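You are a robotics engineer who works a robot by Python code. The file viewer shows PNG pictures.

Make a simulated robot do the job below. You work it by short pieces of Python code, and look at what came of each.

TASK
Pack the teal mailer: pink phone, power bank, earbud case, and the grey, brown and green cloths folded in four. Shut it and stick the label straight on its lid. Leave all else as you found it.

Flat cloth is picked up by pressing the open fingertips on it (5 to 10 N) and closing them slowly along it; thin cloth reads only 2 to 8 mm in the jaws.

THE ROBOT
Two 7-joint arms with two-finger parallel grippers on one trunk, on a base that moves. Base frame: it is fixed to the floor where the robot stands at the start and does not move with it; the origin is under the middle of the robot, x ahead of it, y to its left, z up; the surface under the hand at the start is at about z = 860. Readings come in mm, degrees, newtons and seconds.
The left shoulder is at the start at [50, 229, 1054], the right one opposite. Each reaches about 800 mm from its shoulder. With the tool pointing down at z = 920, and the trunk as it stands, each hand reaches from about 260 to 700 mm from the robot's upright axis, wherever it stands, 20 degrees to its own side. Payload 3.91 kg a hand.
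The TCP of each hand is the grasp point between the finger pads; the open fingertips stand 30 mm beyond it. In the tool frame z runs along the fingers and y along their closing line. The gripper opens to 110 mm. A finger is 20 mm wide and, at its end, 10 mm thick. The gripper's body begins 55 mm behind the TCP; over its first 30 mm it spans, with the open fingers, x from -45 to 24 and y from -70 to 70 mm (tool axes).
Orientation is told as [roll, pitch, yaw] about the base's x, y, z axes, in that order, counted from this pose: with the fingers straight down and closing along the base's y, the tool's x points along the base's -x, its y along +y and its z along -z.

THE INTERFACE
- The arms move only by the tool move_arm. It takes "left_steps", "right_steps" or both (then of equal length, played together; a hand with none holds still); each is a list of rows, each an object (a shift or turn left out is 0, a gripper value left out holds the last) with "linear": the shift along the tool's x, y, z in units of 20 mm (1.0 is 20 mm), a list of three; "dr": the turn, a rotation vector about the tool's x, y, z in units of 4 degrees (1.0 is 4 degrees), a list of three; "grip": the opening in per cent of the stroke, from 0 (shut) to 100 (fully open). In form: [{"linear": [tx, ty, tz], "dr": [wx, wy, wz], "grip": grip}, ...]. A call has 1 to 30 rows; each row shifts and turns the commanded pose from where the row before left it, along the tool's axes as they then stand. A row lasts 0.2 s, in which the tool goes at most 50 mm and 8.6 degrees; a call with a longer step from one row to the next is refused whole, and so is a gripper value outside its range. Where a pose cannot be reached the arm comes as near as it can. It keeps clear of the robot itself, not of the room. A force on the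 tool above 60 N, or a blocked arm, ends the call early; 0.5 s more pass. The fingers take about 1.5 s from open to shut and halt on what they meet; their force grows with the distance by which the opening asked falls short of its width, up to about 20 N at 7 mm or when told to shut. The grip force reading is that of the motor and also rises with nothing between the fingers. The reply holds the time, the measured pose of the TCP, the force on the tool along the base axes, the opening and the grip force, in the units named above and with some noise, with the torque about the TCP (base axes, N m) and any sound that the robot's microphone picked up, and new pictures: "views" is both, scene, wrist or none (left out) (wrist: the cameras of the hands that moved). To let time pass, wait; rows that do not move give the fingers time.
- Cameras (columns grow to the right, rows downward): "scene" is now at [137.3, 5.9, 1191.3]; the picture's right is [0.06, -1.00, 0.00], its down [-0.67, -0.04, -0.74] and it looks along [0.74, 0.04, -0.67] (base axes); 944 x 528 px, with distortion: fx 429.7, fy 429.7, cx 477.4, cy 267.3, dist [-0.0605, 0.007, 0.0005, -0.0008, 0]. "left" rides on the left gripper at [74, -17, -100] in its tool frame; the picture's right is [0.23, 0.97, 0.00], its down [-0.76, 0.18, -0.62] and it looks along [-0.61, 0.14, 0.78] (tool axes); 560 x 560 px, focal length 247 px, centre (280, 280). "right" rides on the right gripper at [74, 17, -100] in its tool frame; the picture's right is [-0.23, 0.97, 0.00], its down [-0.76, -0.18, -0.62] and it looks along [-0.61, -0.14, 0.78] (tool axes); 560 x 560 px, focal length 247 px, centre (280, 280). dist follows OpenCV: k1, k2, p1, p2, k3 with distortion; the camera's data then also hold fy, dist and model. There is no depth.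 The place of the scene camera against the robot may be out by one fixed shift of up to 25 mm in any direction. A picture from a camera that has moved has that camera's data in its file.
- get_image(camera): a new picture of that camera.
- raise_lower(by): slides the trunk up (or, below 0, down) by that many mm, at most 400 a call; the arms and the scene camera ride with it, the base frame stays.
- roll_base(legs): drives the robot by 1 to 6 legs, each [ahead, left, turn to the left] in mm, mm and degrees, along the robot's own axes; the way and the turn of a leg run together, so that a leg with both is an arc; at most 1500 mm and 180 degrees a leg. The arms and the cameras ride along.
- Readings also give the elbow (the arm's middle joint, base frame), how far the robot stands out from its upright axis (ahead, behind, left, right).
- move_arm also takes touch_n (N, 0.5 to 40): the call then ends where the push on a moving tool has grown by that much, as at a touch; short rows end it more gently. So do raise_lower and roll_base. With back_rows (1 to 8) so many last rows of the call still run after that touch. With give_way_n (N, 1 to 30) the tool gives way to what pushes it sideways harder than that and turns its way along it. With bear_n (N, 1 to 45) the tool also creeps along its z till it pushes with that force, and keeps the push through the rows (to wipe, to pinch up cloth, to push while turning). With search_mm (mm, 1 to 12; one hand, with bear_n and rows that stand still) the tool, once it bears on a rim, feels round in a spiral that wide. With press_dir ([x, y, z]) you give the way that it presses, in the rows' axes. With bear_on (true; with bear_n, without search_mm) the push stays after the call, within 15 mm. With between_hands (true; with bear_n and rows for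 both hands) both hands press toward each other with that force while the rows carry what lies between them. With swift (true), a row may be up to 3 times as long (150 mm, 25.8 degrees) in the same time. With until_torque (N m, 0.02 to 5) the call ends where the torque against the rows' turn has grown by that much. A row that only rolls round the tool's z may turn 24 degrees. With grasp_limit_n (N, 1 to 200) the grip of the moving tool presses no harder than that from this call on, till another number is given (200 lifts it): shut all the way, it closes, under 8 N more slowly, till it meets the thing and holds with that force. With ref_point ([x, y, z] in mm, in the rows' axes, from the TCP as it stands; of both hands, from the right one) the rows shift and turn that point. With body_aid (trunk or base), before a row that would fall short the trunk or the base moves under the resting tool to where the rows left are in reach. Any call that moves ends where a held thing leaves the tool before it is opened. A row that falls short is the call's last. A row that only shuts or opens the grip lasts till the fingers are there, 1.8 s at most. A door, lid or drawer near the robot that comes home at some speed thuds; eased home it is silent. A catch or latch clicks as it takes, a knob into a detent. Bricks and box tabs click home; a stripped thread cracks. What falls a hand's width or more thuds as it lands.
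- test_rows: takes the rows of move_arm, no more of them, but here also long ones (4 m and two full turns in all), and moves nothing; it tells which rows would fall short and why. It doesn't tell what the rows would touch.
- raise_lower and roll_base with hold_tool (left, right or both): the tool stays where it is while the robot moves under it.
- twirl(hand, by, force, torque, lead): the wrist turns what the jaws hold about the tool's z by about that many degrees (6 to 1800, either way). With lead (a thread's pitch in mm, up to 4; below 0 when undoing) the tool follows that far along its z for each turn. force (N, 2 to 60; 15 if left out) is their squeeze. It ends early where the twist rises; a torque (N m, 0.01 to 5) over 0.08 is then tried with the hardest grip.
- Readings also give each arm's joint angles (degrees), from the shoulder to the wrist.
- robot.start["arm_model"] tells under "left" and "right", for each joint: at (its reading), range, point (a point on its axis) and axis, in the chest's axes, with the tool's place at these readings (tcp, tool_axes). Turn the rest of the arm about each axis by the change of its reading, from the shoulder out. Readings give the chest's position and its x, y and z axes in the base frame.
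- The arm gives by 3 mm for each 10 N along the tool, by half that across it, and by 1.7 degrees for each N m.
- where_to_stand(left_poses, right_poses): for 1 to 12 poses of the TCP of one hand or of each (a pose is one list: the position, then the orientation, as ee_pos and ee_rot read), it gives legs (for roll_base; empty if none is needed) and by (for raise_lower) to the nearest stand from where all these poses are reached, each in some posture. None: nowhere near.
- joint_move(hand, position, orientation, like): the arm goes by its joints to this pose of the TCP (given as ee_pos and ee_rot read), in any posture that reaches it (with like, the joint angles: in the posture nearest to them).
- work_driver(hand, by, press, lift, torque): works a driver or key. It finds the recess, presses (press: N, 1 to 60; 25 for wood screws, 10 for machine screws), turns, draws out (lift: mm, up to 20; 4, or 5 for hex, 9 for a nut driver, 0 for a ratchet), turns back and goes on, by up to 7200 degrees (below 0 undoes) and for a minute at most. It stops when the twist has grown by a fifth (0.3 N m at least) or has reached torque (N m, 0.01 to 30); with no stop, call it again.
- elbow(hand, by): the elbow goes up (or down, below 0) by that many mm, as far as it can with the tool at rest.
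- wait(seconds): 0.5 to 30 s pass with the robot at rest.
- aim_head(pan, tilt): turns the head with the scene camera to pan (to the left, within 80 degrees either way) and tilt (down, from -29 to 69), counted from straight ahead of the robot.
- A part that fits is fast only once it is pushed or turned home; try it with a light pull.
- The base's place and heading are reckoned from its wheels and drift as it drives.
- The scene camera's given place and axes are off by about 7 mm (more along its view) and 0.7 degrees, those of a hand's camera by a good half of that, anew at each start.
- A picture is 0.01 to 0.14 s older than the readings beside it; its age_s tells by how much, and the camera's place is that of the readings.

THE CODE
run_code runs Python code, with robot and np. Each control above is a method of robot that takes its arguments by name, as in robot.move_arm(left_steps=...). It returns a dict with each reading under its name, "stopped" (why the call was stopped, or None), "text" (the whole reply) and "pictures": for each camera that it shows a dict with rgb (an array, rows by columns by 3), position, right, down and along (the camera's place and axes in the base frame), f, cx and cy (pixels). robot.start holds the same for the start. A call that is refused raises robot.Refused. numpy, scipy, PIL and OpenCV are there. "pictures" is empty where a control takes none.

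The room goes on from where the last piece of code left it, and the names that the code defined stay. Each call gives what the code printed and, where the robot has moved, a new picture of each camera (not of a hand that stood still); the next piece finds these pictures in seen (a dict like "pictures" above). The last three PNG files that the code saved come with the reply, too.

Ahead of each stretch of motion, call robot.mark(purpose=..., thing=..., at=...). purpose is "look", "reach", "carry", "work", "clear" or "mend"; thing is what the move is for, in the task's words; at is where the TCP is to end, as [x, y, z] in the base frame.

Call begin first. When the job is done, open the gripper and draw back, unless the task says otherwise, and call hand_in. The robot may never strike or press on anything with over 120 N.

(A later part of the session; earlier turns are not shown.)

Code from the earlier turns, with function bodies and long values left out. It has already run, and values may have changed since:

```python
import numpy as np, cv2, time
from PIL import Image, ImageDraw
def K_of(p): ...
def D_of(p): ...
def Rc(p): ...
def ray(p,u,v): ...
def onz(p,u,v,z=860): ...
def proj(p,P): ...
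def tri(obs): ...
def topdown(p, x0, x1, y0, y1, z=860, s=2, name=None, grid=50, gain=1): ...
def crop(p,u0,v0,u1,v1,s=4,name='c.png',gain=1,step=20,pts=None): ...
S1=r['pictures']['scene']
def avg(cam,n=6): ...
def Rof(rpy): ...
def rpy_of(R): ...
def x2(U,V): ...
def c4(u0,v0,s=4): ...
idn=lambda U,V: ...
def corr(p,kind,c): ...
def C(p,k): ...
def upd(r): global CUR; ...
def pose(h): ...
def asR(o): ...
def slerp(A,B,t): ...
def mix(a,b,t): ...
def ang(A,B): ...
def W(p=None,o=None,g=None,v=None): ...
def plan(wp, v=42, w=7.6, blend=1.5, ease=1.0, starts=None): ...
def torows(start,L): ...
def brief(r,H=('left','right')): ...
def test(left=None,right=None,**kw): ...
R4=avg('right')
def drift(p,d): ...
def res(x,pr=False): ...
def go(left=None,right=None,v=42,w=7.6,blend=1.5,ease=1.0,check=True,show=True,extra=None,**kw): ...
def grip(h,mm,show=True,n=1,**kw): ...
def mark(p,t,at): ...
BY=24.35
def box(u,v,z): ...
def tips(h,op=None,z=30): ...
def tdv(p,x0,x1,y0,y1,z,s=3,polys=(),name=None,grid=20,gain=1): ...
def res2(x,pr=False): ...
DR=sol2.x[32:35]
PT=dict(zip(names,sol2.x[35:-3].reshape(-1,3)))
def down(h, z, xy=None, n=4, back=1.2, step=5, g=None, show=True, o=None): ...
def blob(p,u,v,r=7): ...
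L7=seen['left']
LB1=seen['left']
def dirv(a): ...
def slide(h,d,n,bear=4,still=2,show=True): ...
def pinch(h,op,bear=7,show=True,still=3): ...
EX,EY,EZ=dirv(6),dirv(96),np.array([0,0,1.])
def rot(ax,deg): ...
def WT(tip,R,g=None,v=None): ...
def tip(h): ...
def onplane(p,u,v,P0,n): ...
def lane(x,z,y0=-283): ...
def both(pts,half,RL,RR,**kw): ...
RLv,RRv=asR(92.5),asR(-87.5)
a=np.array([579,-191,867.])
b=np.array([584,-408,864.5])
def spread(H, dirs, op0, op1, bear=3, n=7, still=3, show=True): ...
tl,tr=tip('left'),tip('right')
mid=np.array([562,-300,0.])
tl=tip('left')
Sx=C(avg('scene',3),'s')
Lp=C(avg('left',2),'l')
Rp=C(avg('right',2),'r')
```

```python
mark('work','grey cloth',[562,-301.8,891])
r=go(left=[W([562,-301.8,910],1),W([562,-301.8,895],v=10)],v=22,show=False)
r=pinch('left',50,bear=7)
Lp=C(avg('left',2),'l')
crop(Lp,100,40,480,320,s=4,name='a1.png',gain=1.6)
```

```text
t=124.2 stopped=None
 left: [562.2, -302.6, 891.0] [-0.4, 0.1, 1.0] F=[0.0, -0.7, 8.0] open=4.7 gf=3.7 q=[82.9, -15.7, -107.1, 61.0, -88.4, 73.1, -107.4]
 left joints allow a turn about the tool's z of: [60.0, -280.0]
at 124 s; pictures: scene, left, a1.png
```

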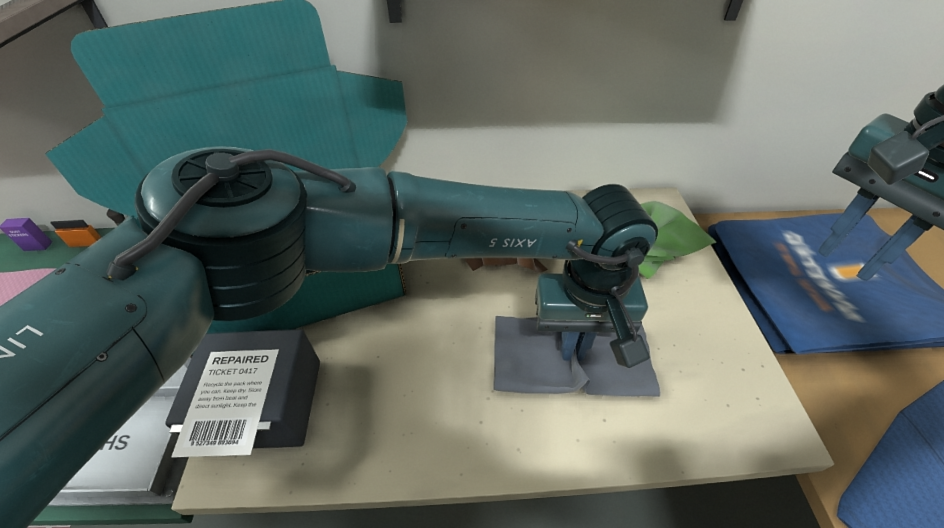

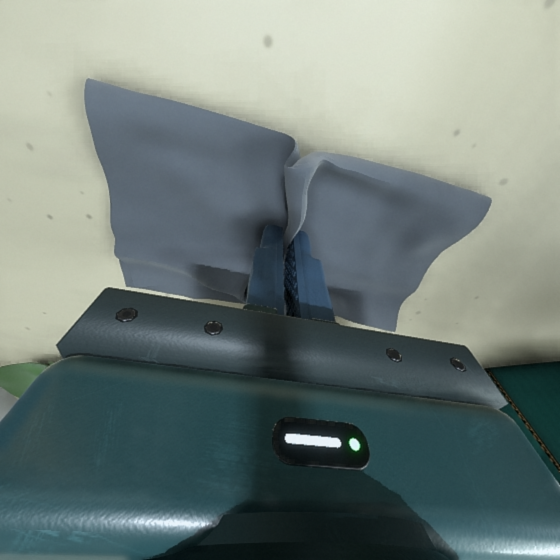

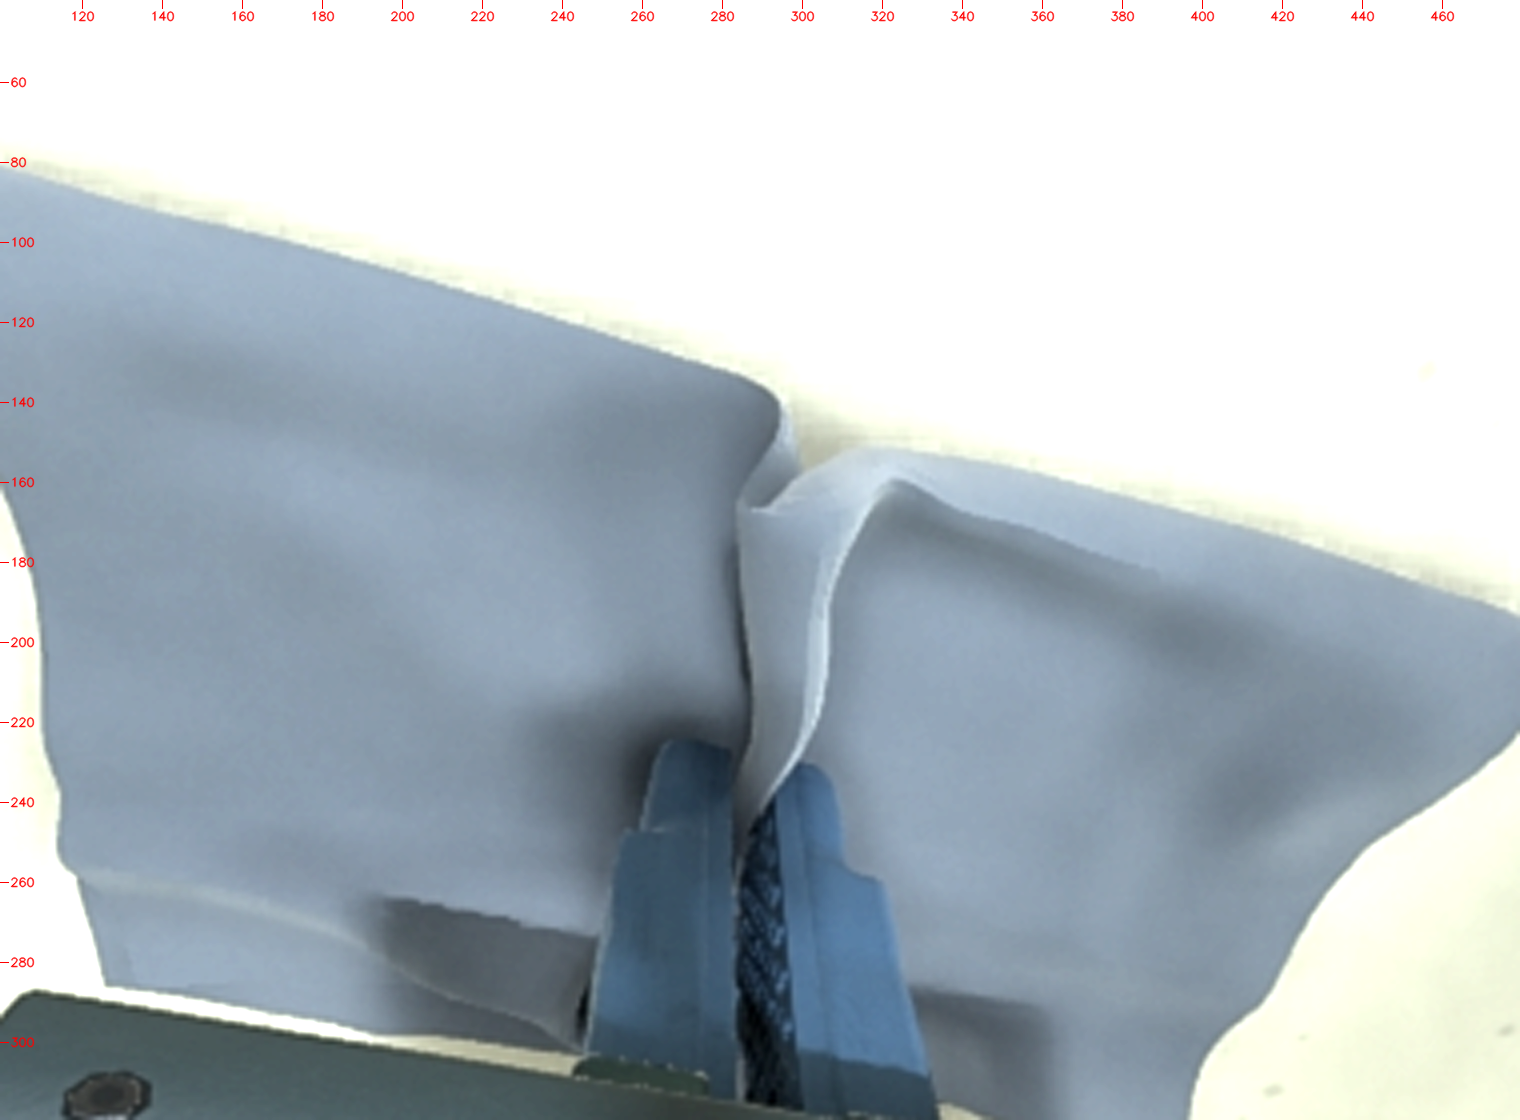

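```python
mark('carry','grey cloth',[562,-290,1030])
r=go(left=[W([562,-302,985],1,g=0,v=16),W([562,-285,1030],3)],v=20)
time.sleep(1)
Sx=C(avg('scene',3),'s');Lp=C(avg('left',2),'l');Rp=C(avg('right',2),'r')
crop(Sx,500,230,720,400,s=6,name='a1.png',gain=1.5)
crop(Lp,140,80,440,320,s=4,name='a2.png',gain=1.5)
```

```text
t=126.6 stopped=None
 left: [561.8, -284.7, 1026.7] [0.3, 0.0, 3.0] F=[-0.1, -0.1, -0.2] open=3.9 gf=1.9 q=[97.0, -9.8, -97.0, 70.9, -80.9, 84.8, -103.0]
 left joints allow a turn about the tool's z of: [70.0, -280.0]
at 128 s; pictures: scene, left, a1.png, a2.png
```

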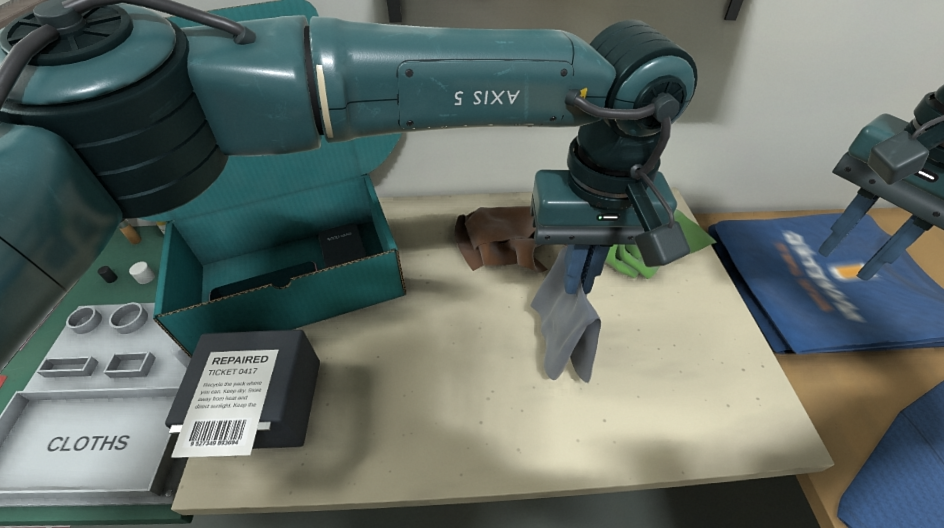

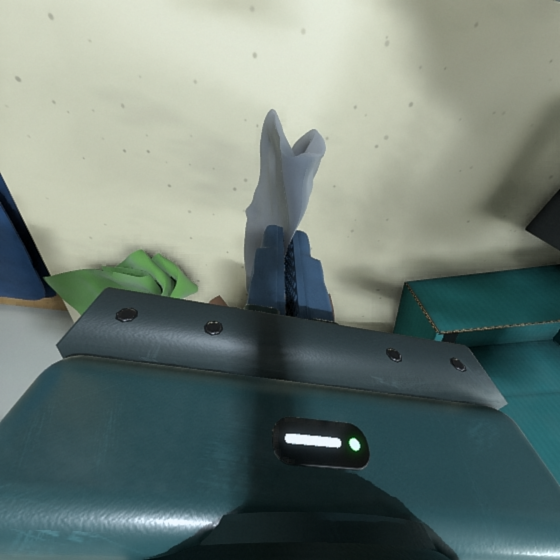

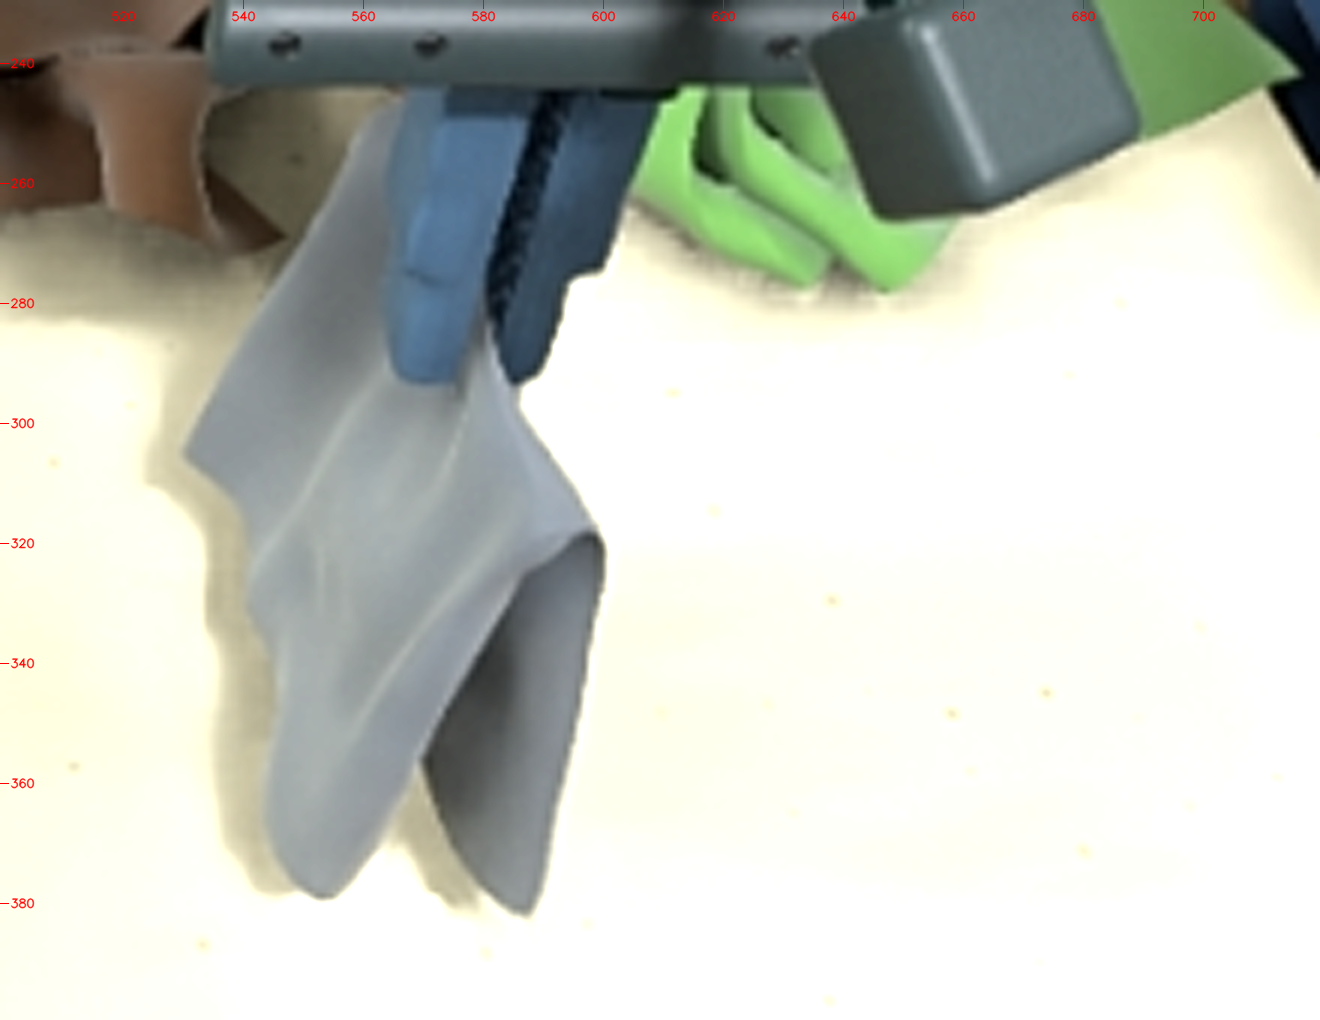

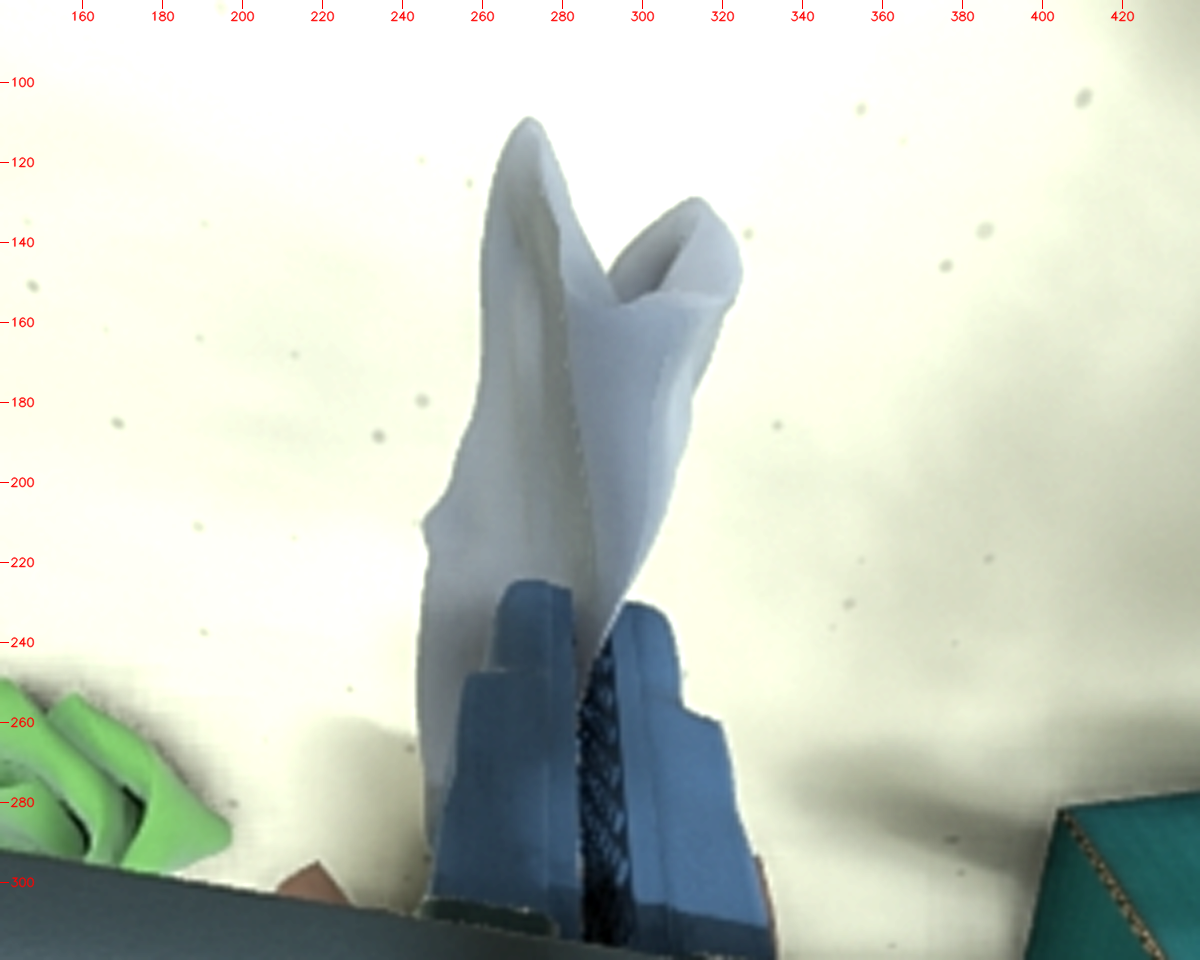

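```python
EU,EV=box(1,0,0)-box(0,0,0),box(0,1,0)-box(0,0,0)
RB=asR(BY)
def leanU(a): return rot(EV,a)@RB   # a>0: wrist leans toward +u
print(leanU(30)[:,2]@EU)
print(test(left=[WT([580,-200,1075],10),WT(box(-60,0,1075),BY),WT(box(-104,4,1045),BY),WT(box(-104,4,990),BY),WT(box(-70,4,963),leanU(8)),WT(box(-2,4,882),leanU(32))])['text'])
mark('carry','grey cloth',box(-104,4,1020))
r=go(left=[WT([570,-220,1078],8),WT(box(-50,0,1078),BY),WT(box(-102,4,1050),BY,v=25),WT(box(-102,4,990),BY,v=20)],v=36,grasp_limit_n=15)
time.sleep(1)
Sx=C(avg('scene',3),'s');Lp=C(avg('left',2),'l')
crop(Sx,130,130,430,370,s=4,name='a1.png',gain=1.5)
```

```text
-0.5000000000000054
every row is in reach
t=132.0 stopped=None
 left: [632.4, 188.7, 1019.8] [-0.1, -0.1, 24.1] F=[-0.1, 0.2, -0.4] open=2.9 gf=20.1 q=[95.6, 49.5, -98.6, 77.5, -85.5, 86.5, -134.2]
 left joints allow a turn about the tool's z of: [30.0, -300.0]
at 132 s; pictures: scene, left, a1.png
```

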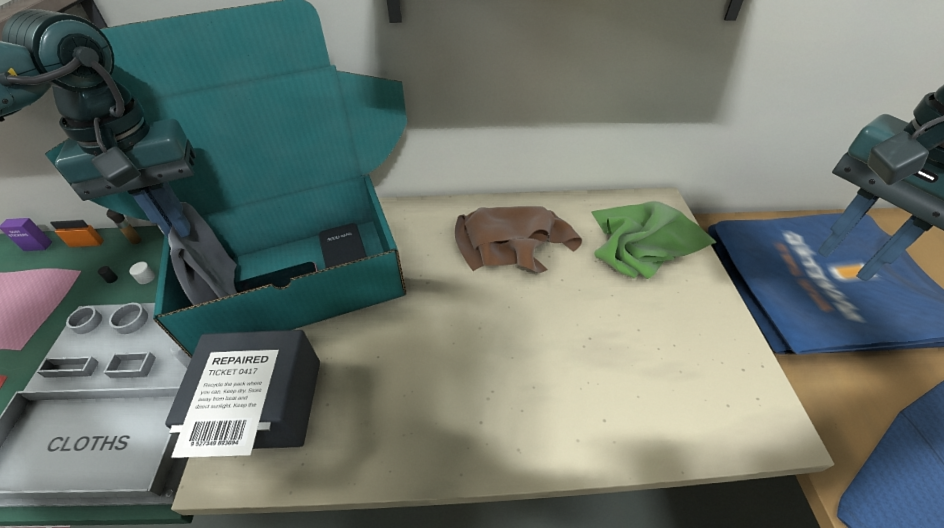

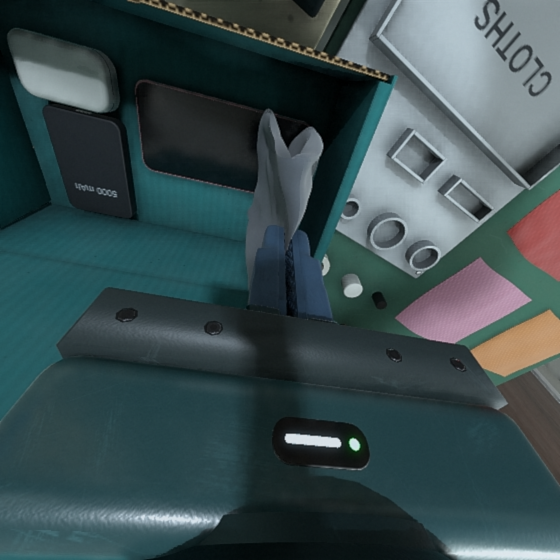

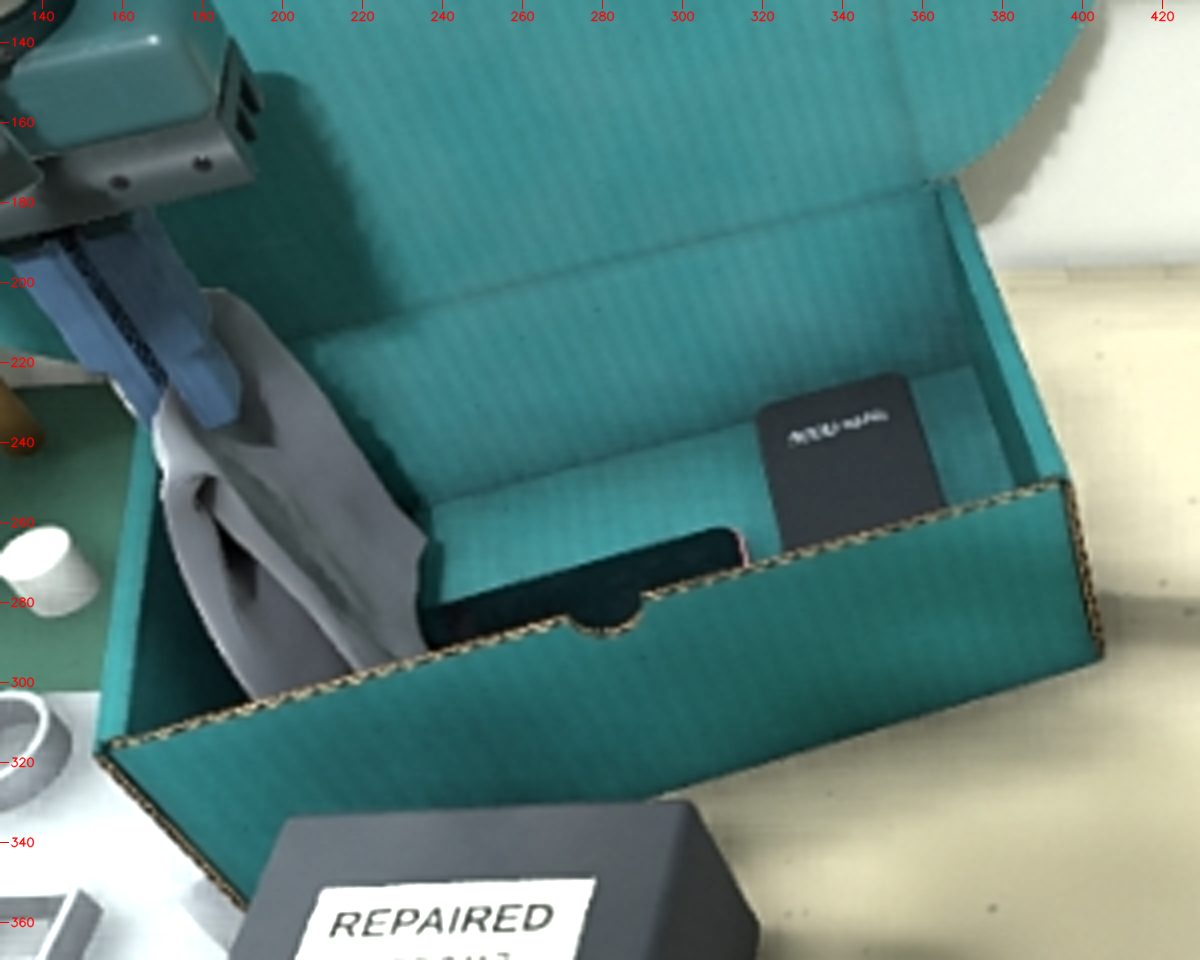

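```python
mark('carry','grey cloth',box(14,4,908))
r=go(left=[WT(box(-70,4,964),leanU(8)),WT(box(-2,4,884),leanU(32))],v=13,w=4)
Sx=C(avg('scene',3),'s');Lp=C(avg('left',2),'l')
crop(Lp,160,60,560,360,s=3,name='a1.png',gain=1.8)
```

```text
t=135.5 stopped=None
 left: [680.2, 85.2, 910.1] [31.8, -0.3, 24.6] F=[0.4, 0.5, 0.1] open=2.9 gf=20.3 q=[83.6, 9.1, -111.1, 41.5, -97.3, 95.7, -127.2]
 left joints allow a turn about the tool's z of: [40.0, -300.0]
at 136 s; pictures: scene, left, a1.png
```

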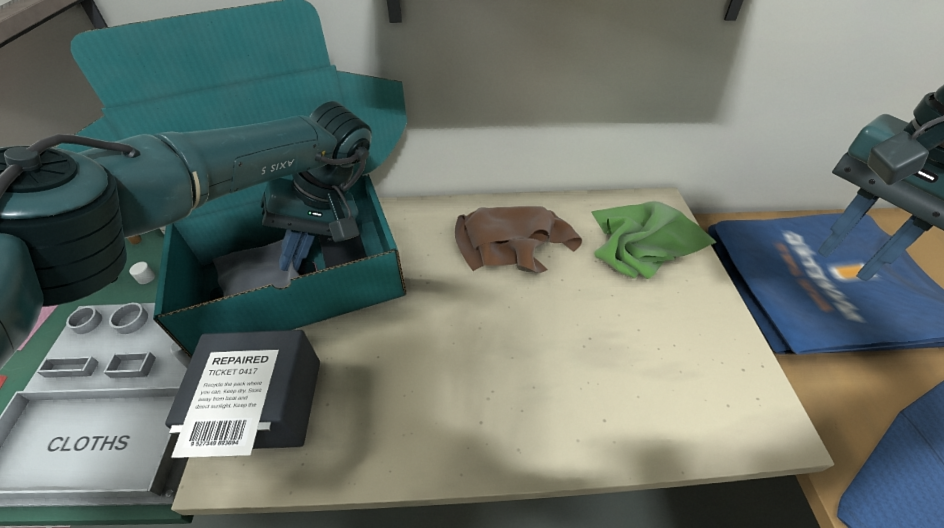

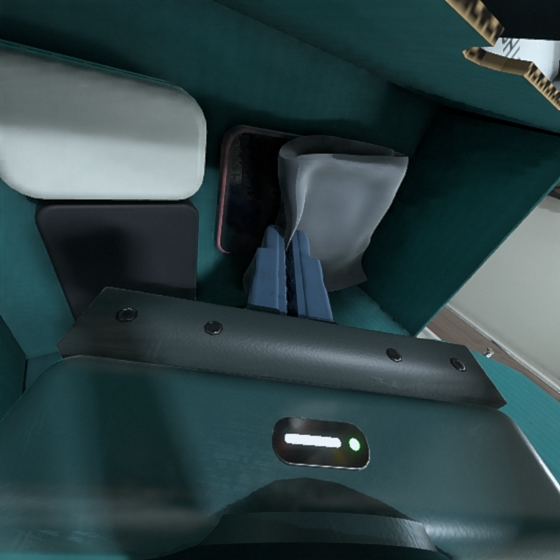

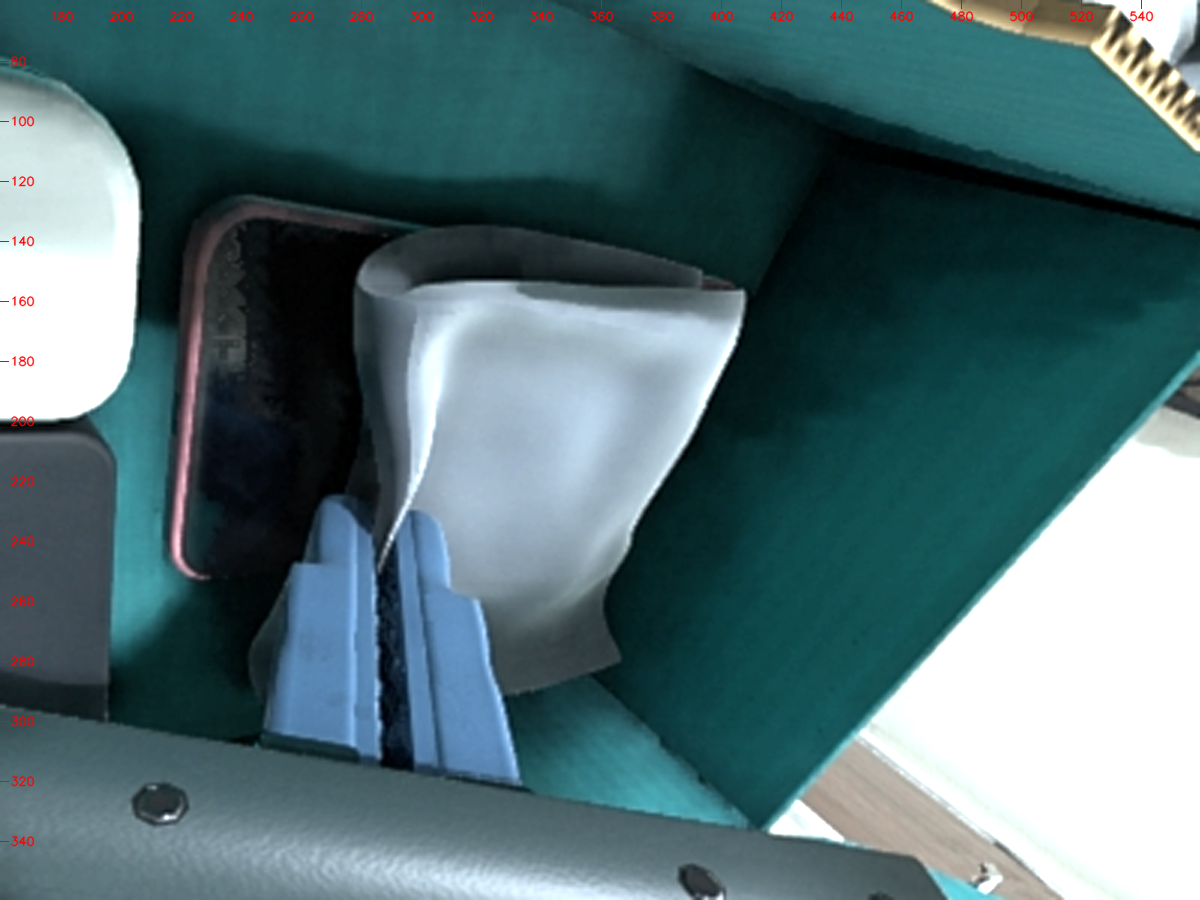

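```python
mark('clear','grey cloth',box(10,-15,1030))
r=grip('left',19,show=False)
t=tip('left');p,R=pose('left')
r=go(left=[WT(t-R[:,2]*40,leanU(30),v=15),WT(box(10,0,1000),BY)],v=30)
Sx=C(avg('scene',3),'s');Lp=C(avg('left',3),'l')
crop(Lp,200,60,560,360,s=4,name='a1.png',gain=1.8)
crop(Sx,150,180,410,340,s=5,name='a2.png',gain=1.5)
```

```text
t=138.4 stopped=None
 left: [674.5, 85.4, 1030.5] [0.0, -0.4, 24.5] F=[0.1, 0.2, 0.0] open=19.0 gf=0.1 q=[95.8, 33.7, -97.7, 70.5, -84.3, 87.2, -125.0]
 left joints allow a turn about the tool's z of: [40.0, -300.0]
at 138 s; pictures: scene, left, a1.png, a2.png
```

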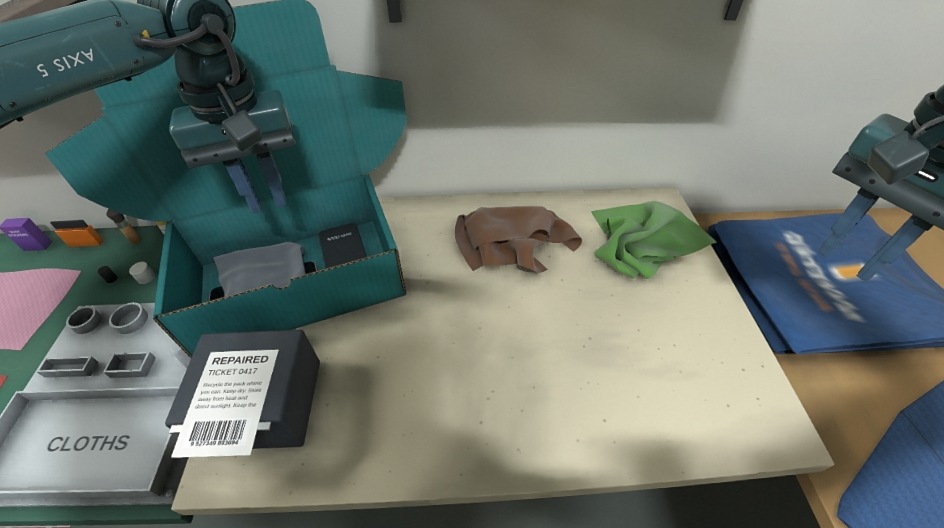

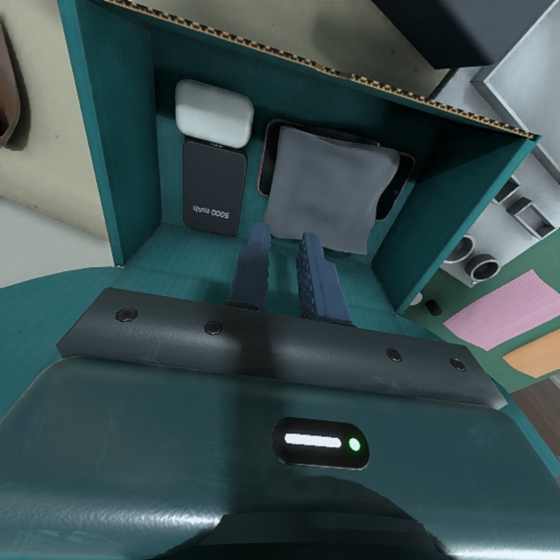

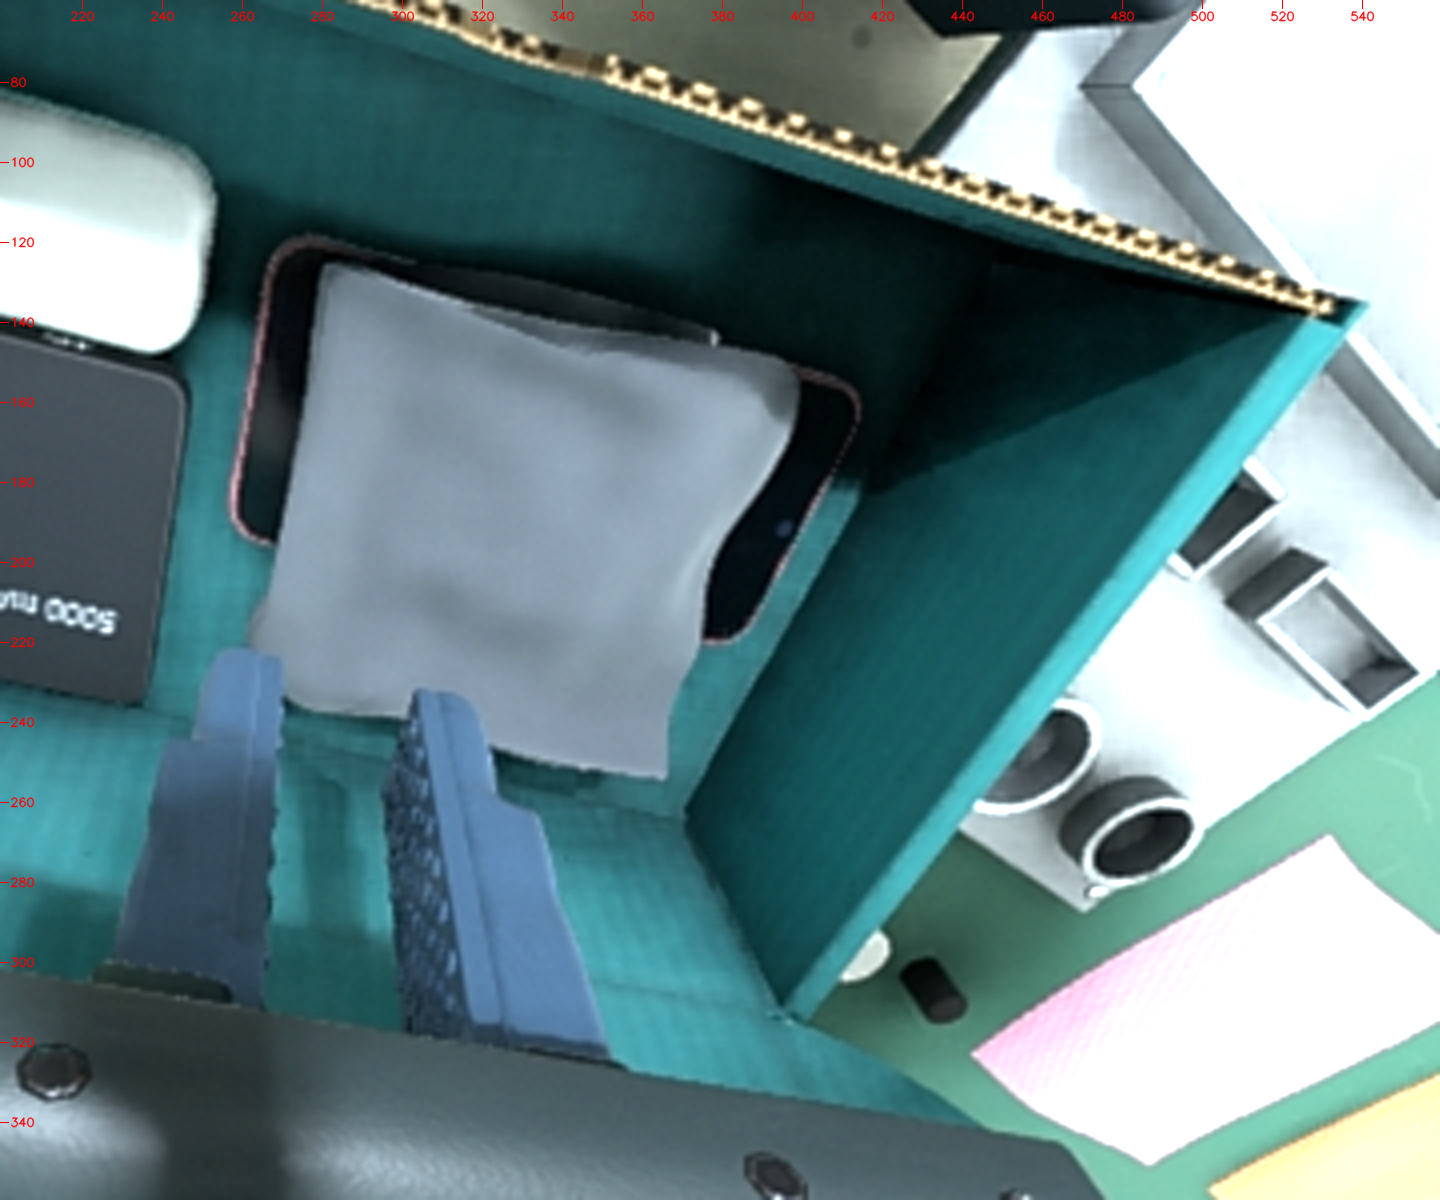

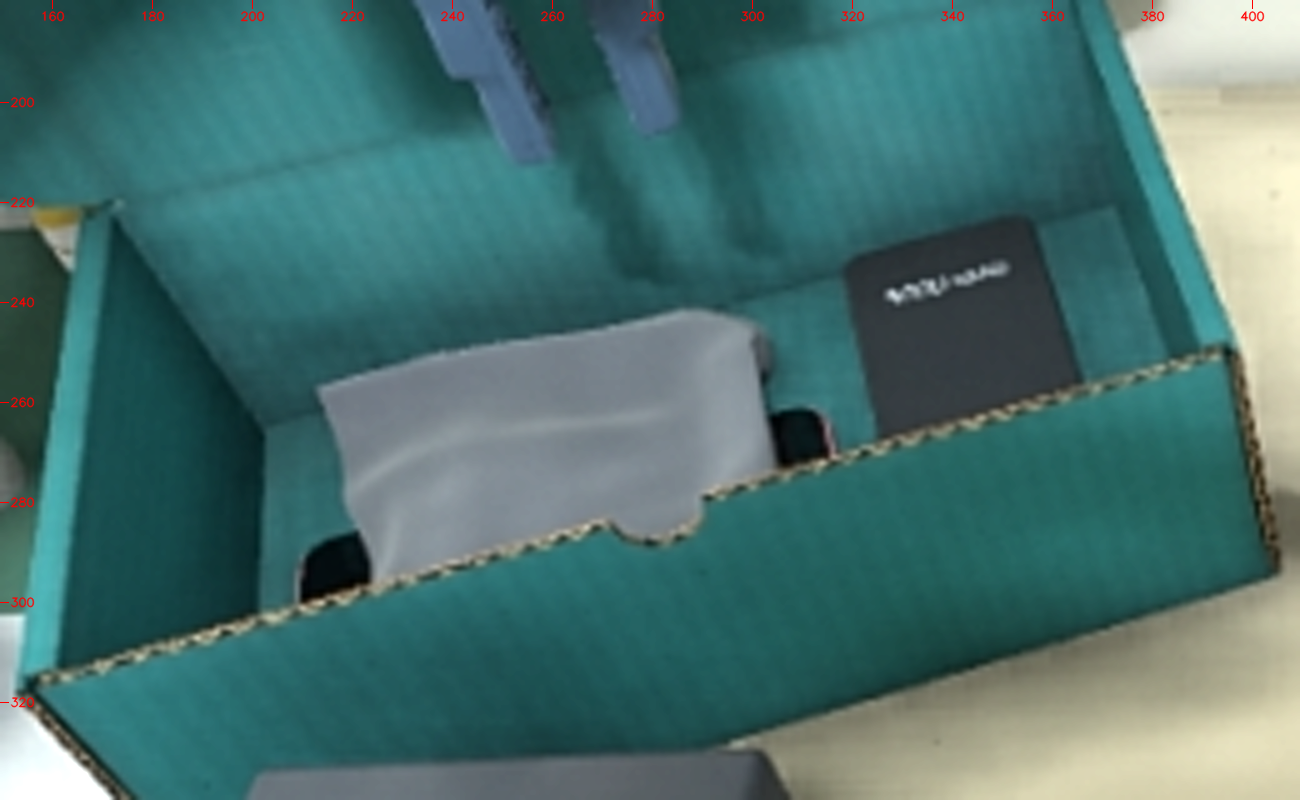

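```python
S6=C(avg('scene',8),'s')
crop(S6,445,190,725,290,s=6,name='a1.png',gain=1.4,step=10)
a=crop(LB1,0,0,230,240,s=4,name=None,gain=2.0);b=crop(L7,0,0,10,10,name=None)
b=crop(R4,290,225,410,310,s=8,name=None,gain=1.4,step=10)
im=np.zeros((960,1880,3),np.uint8);im[:960,:920]=a;im[:680,920:]=b;Image.fromarray(im).save('a2.png')
tdv(S6,660,920,-580,-100,858,s=3.5,name='a3.png',gain=1.3)
```

```text
at 138 s; pictures: a1.png, a2.png, a3.png
```

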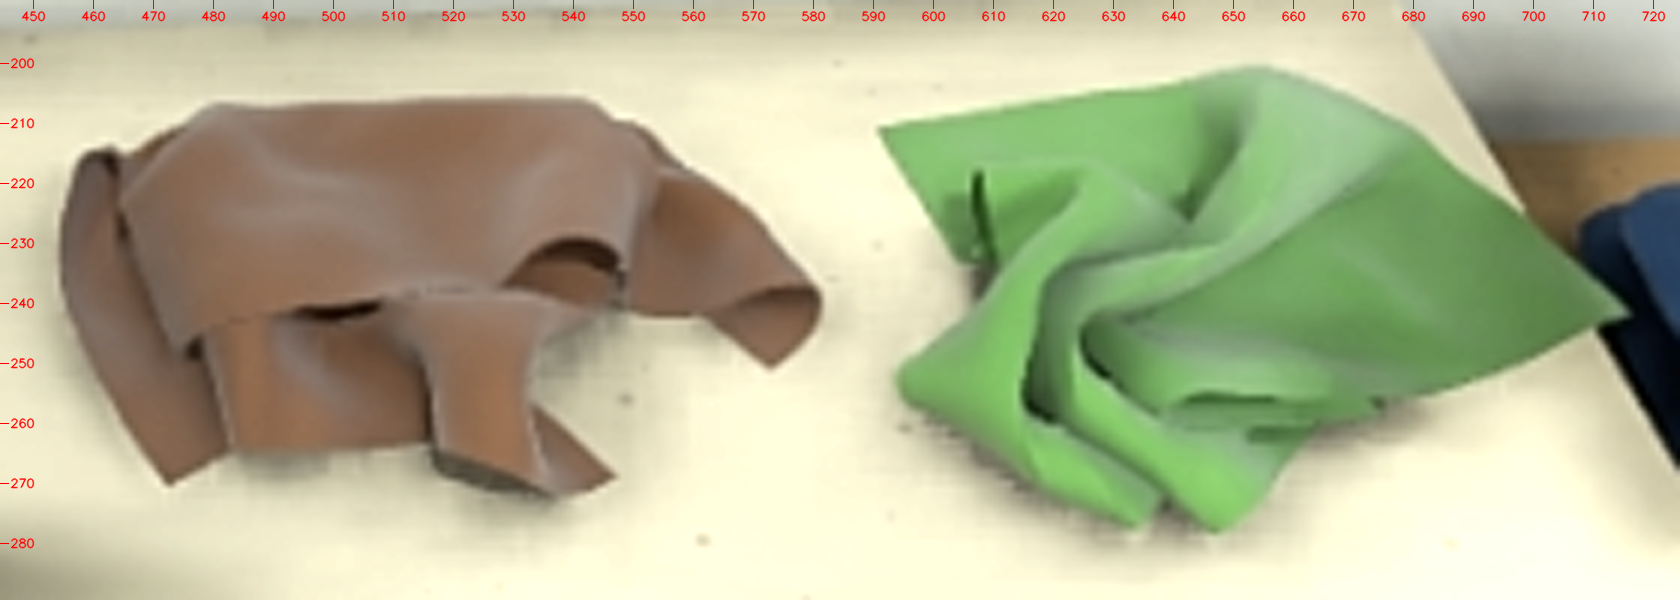

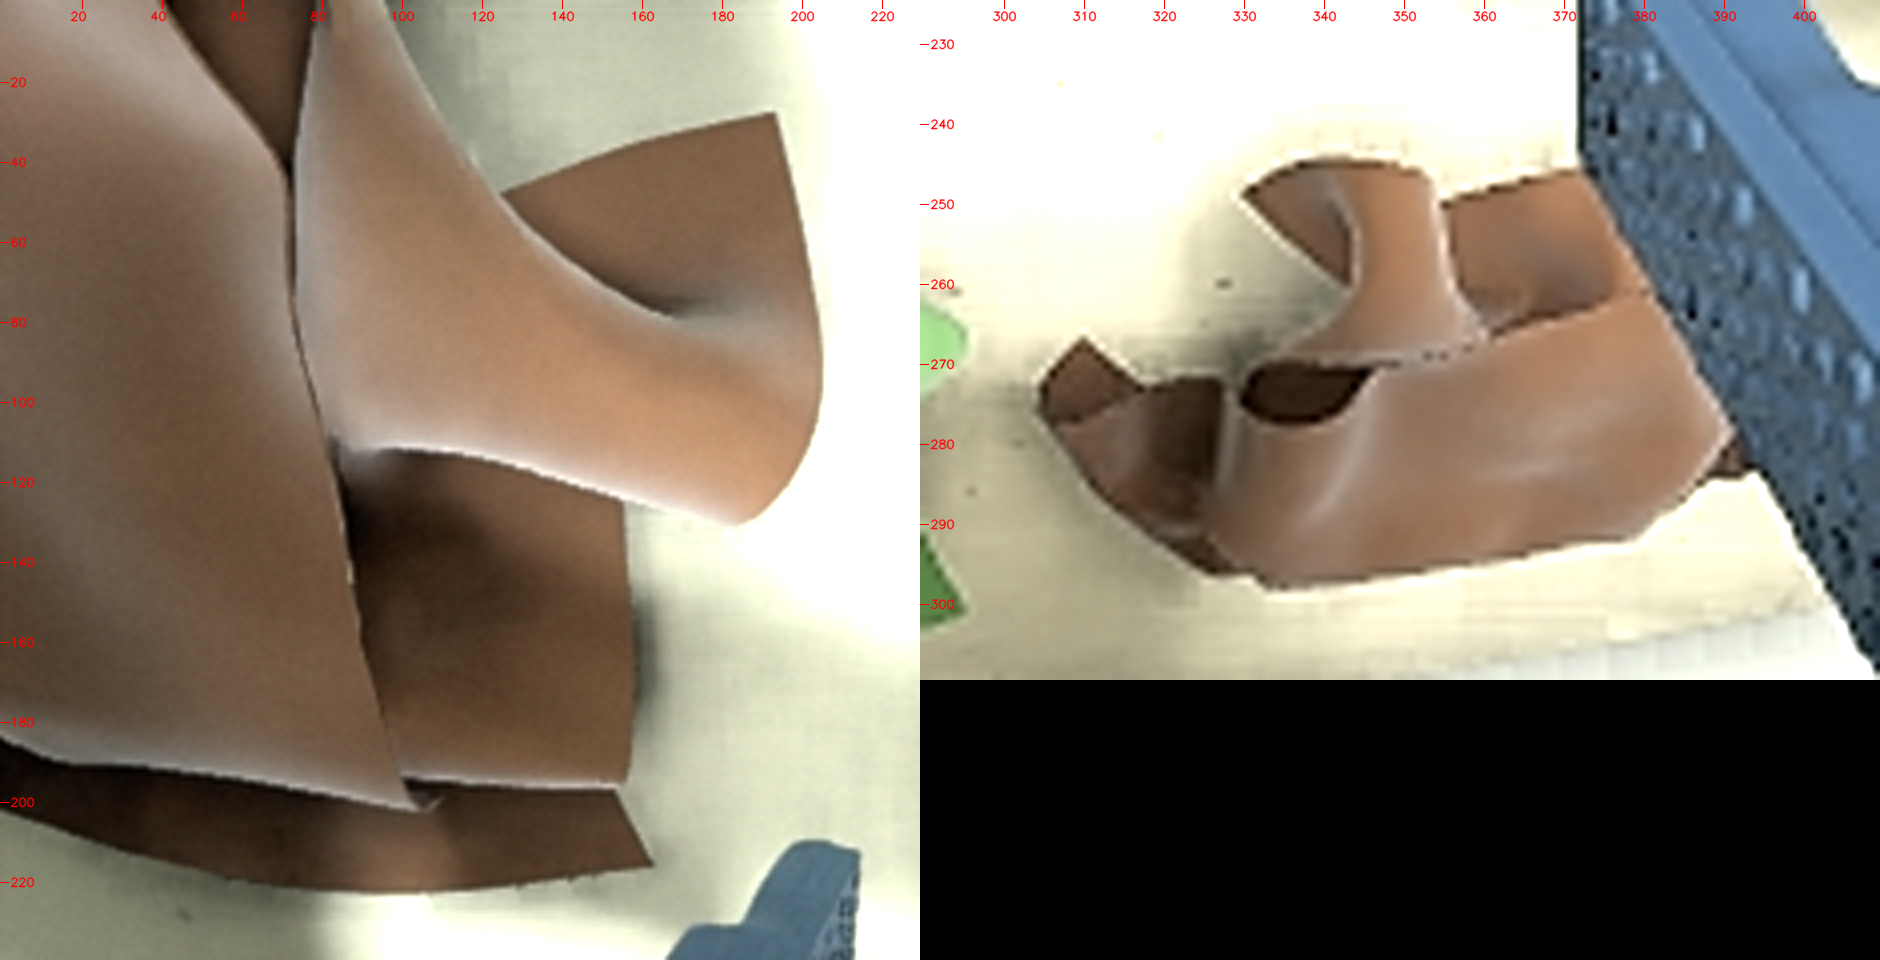

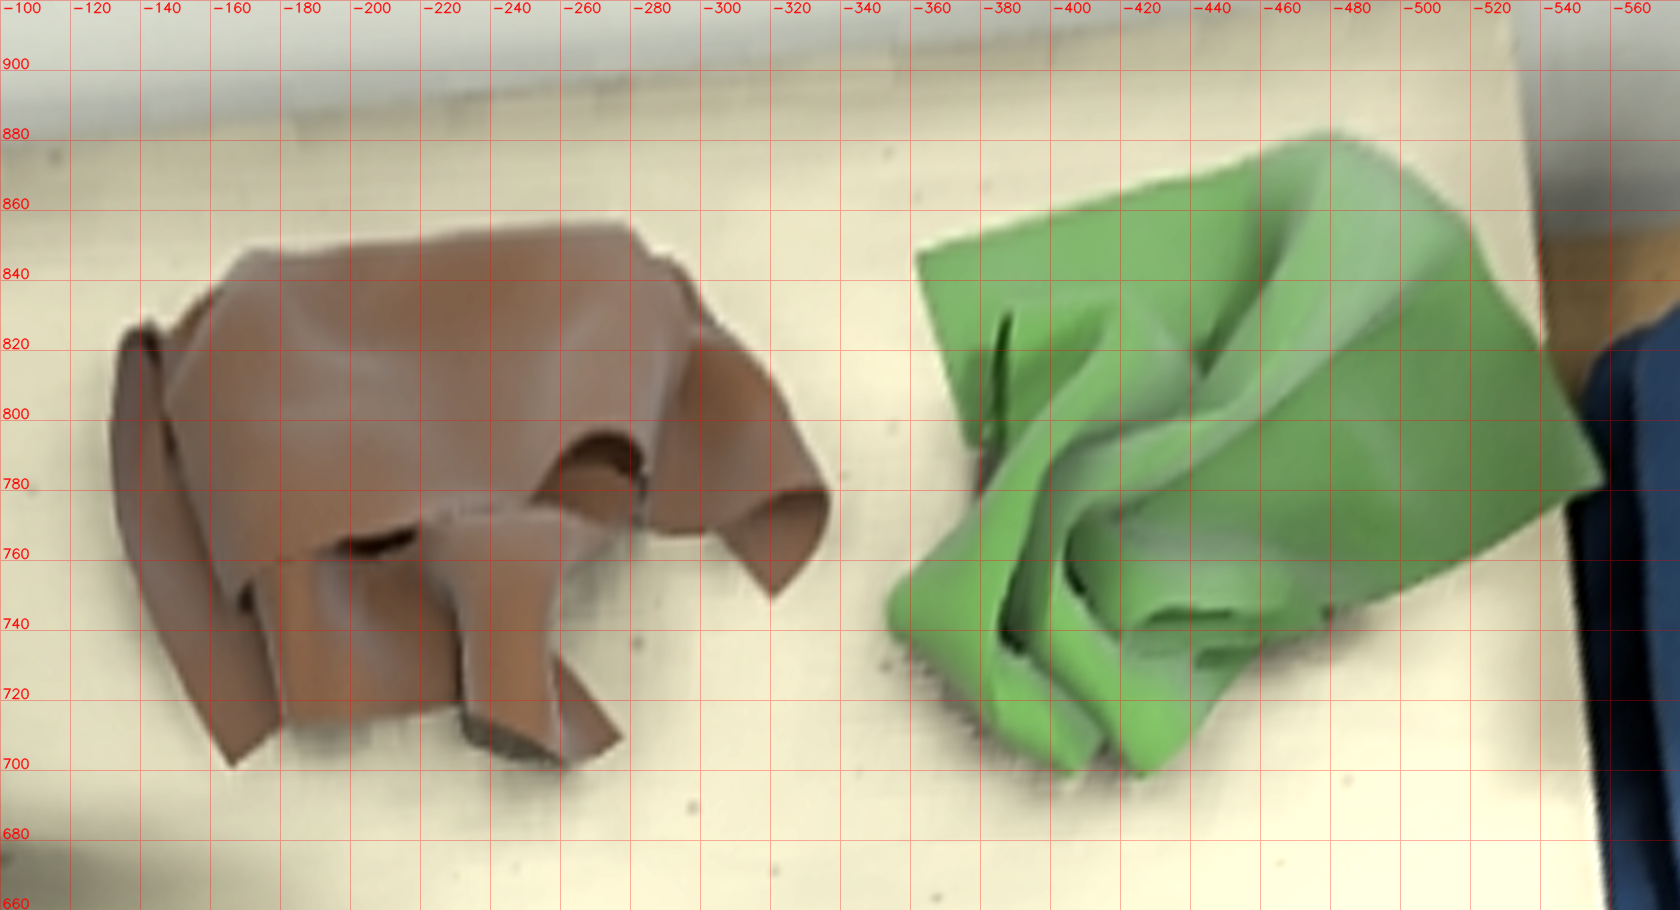

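```python
LB1c=C(LB1,'l');S1d=drift(C(S1,'s'),DR)
for n,a,b in (('P',(472.7,270.5),(162.5,216)),('Q',(547,269),(193,28)),('tubeL',(516.5,265),(184,130)),('pleatP',(483,265),(155,196)),('top',(476,248),(104,202))):
    print(n,tri([(S6,*a),(LB1c,*b)]))
for uv in((1163,243),(1163,216),(1103,157)): print(onplane(S1d,*x2(*uv),PT['brack']+EY*8,EY))
Image.fromarray(np.hstack([tdv(LB1c,670,800,-310,-120,858,s=4,gain=1.6),tdv(S6,670,800,-310,-120,858,s=4,gain=1.3)])).save('a1.png')
```

```text
P (array([ 698.99, -167.66,  857.61]), [2.1, 2.1])
Q (array([ 705.44, -278.4 ,  861.51]), [1.4, 1.4])
tubeL (array([ 696.44, -234.  ,  874.95]), [4.2, 4.2])
pleatP (array([ 706.05, -183.01,  862.46]), [2.4, 2.4])
top (array([ 731.27, -170.31,  873.7 ]), [1.1, 1.1])
[ 677.16  -69.39 1237.27]
[ 684.5   -68.62 1250.97]
[ 890.85  -46.93 1250.16]
at 138 s; pictures: a1.png
```

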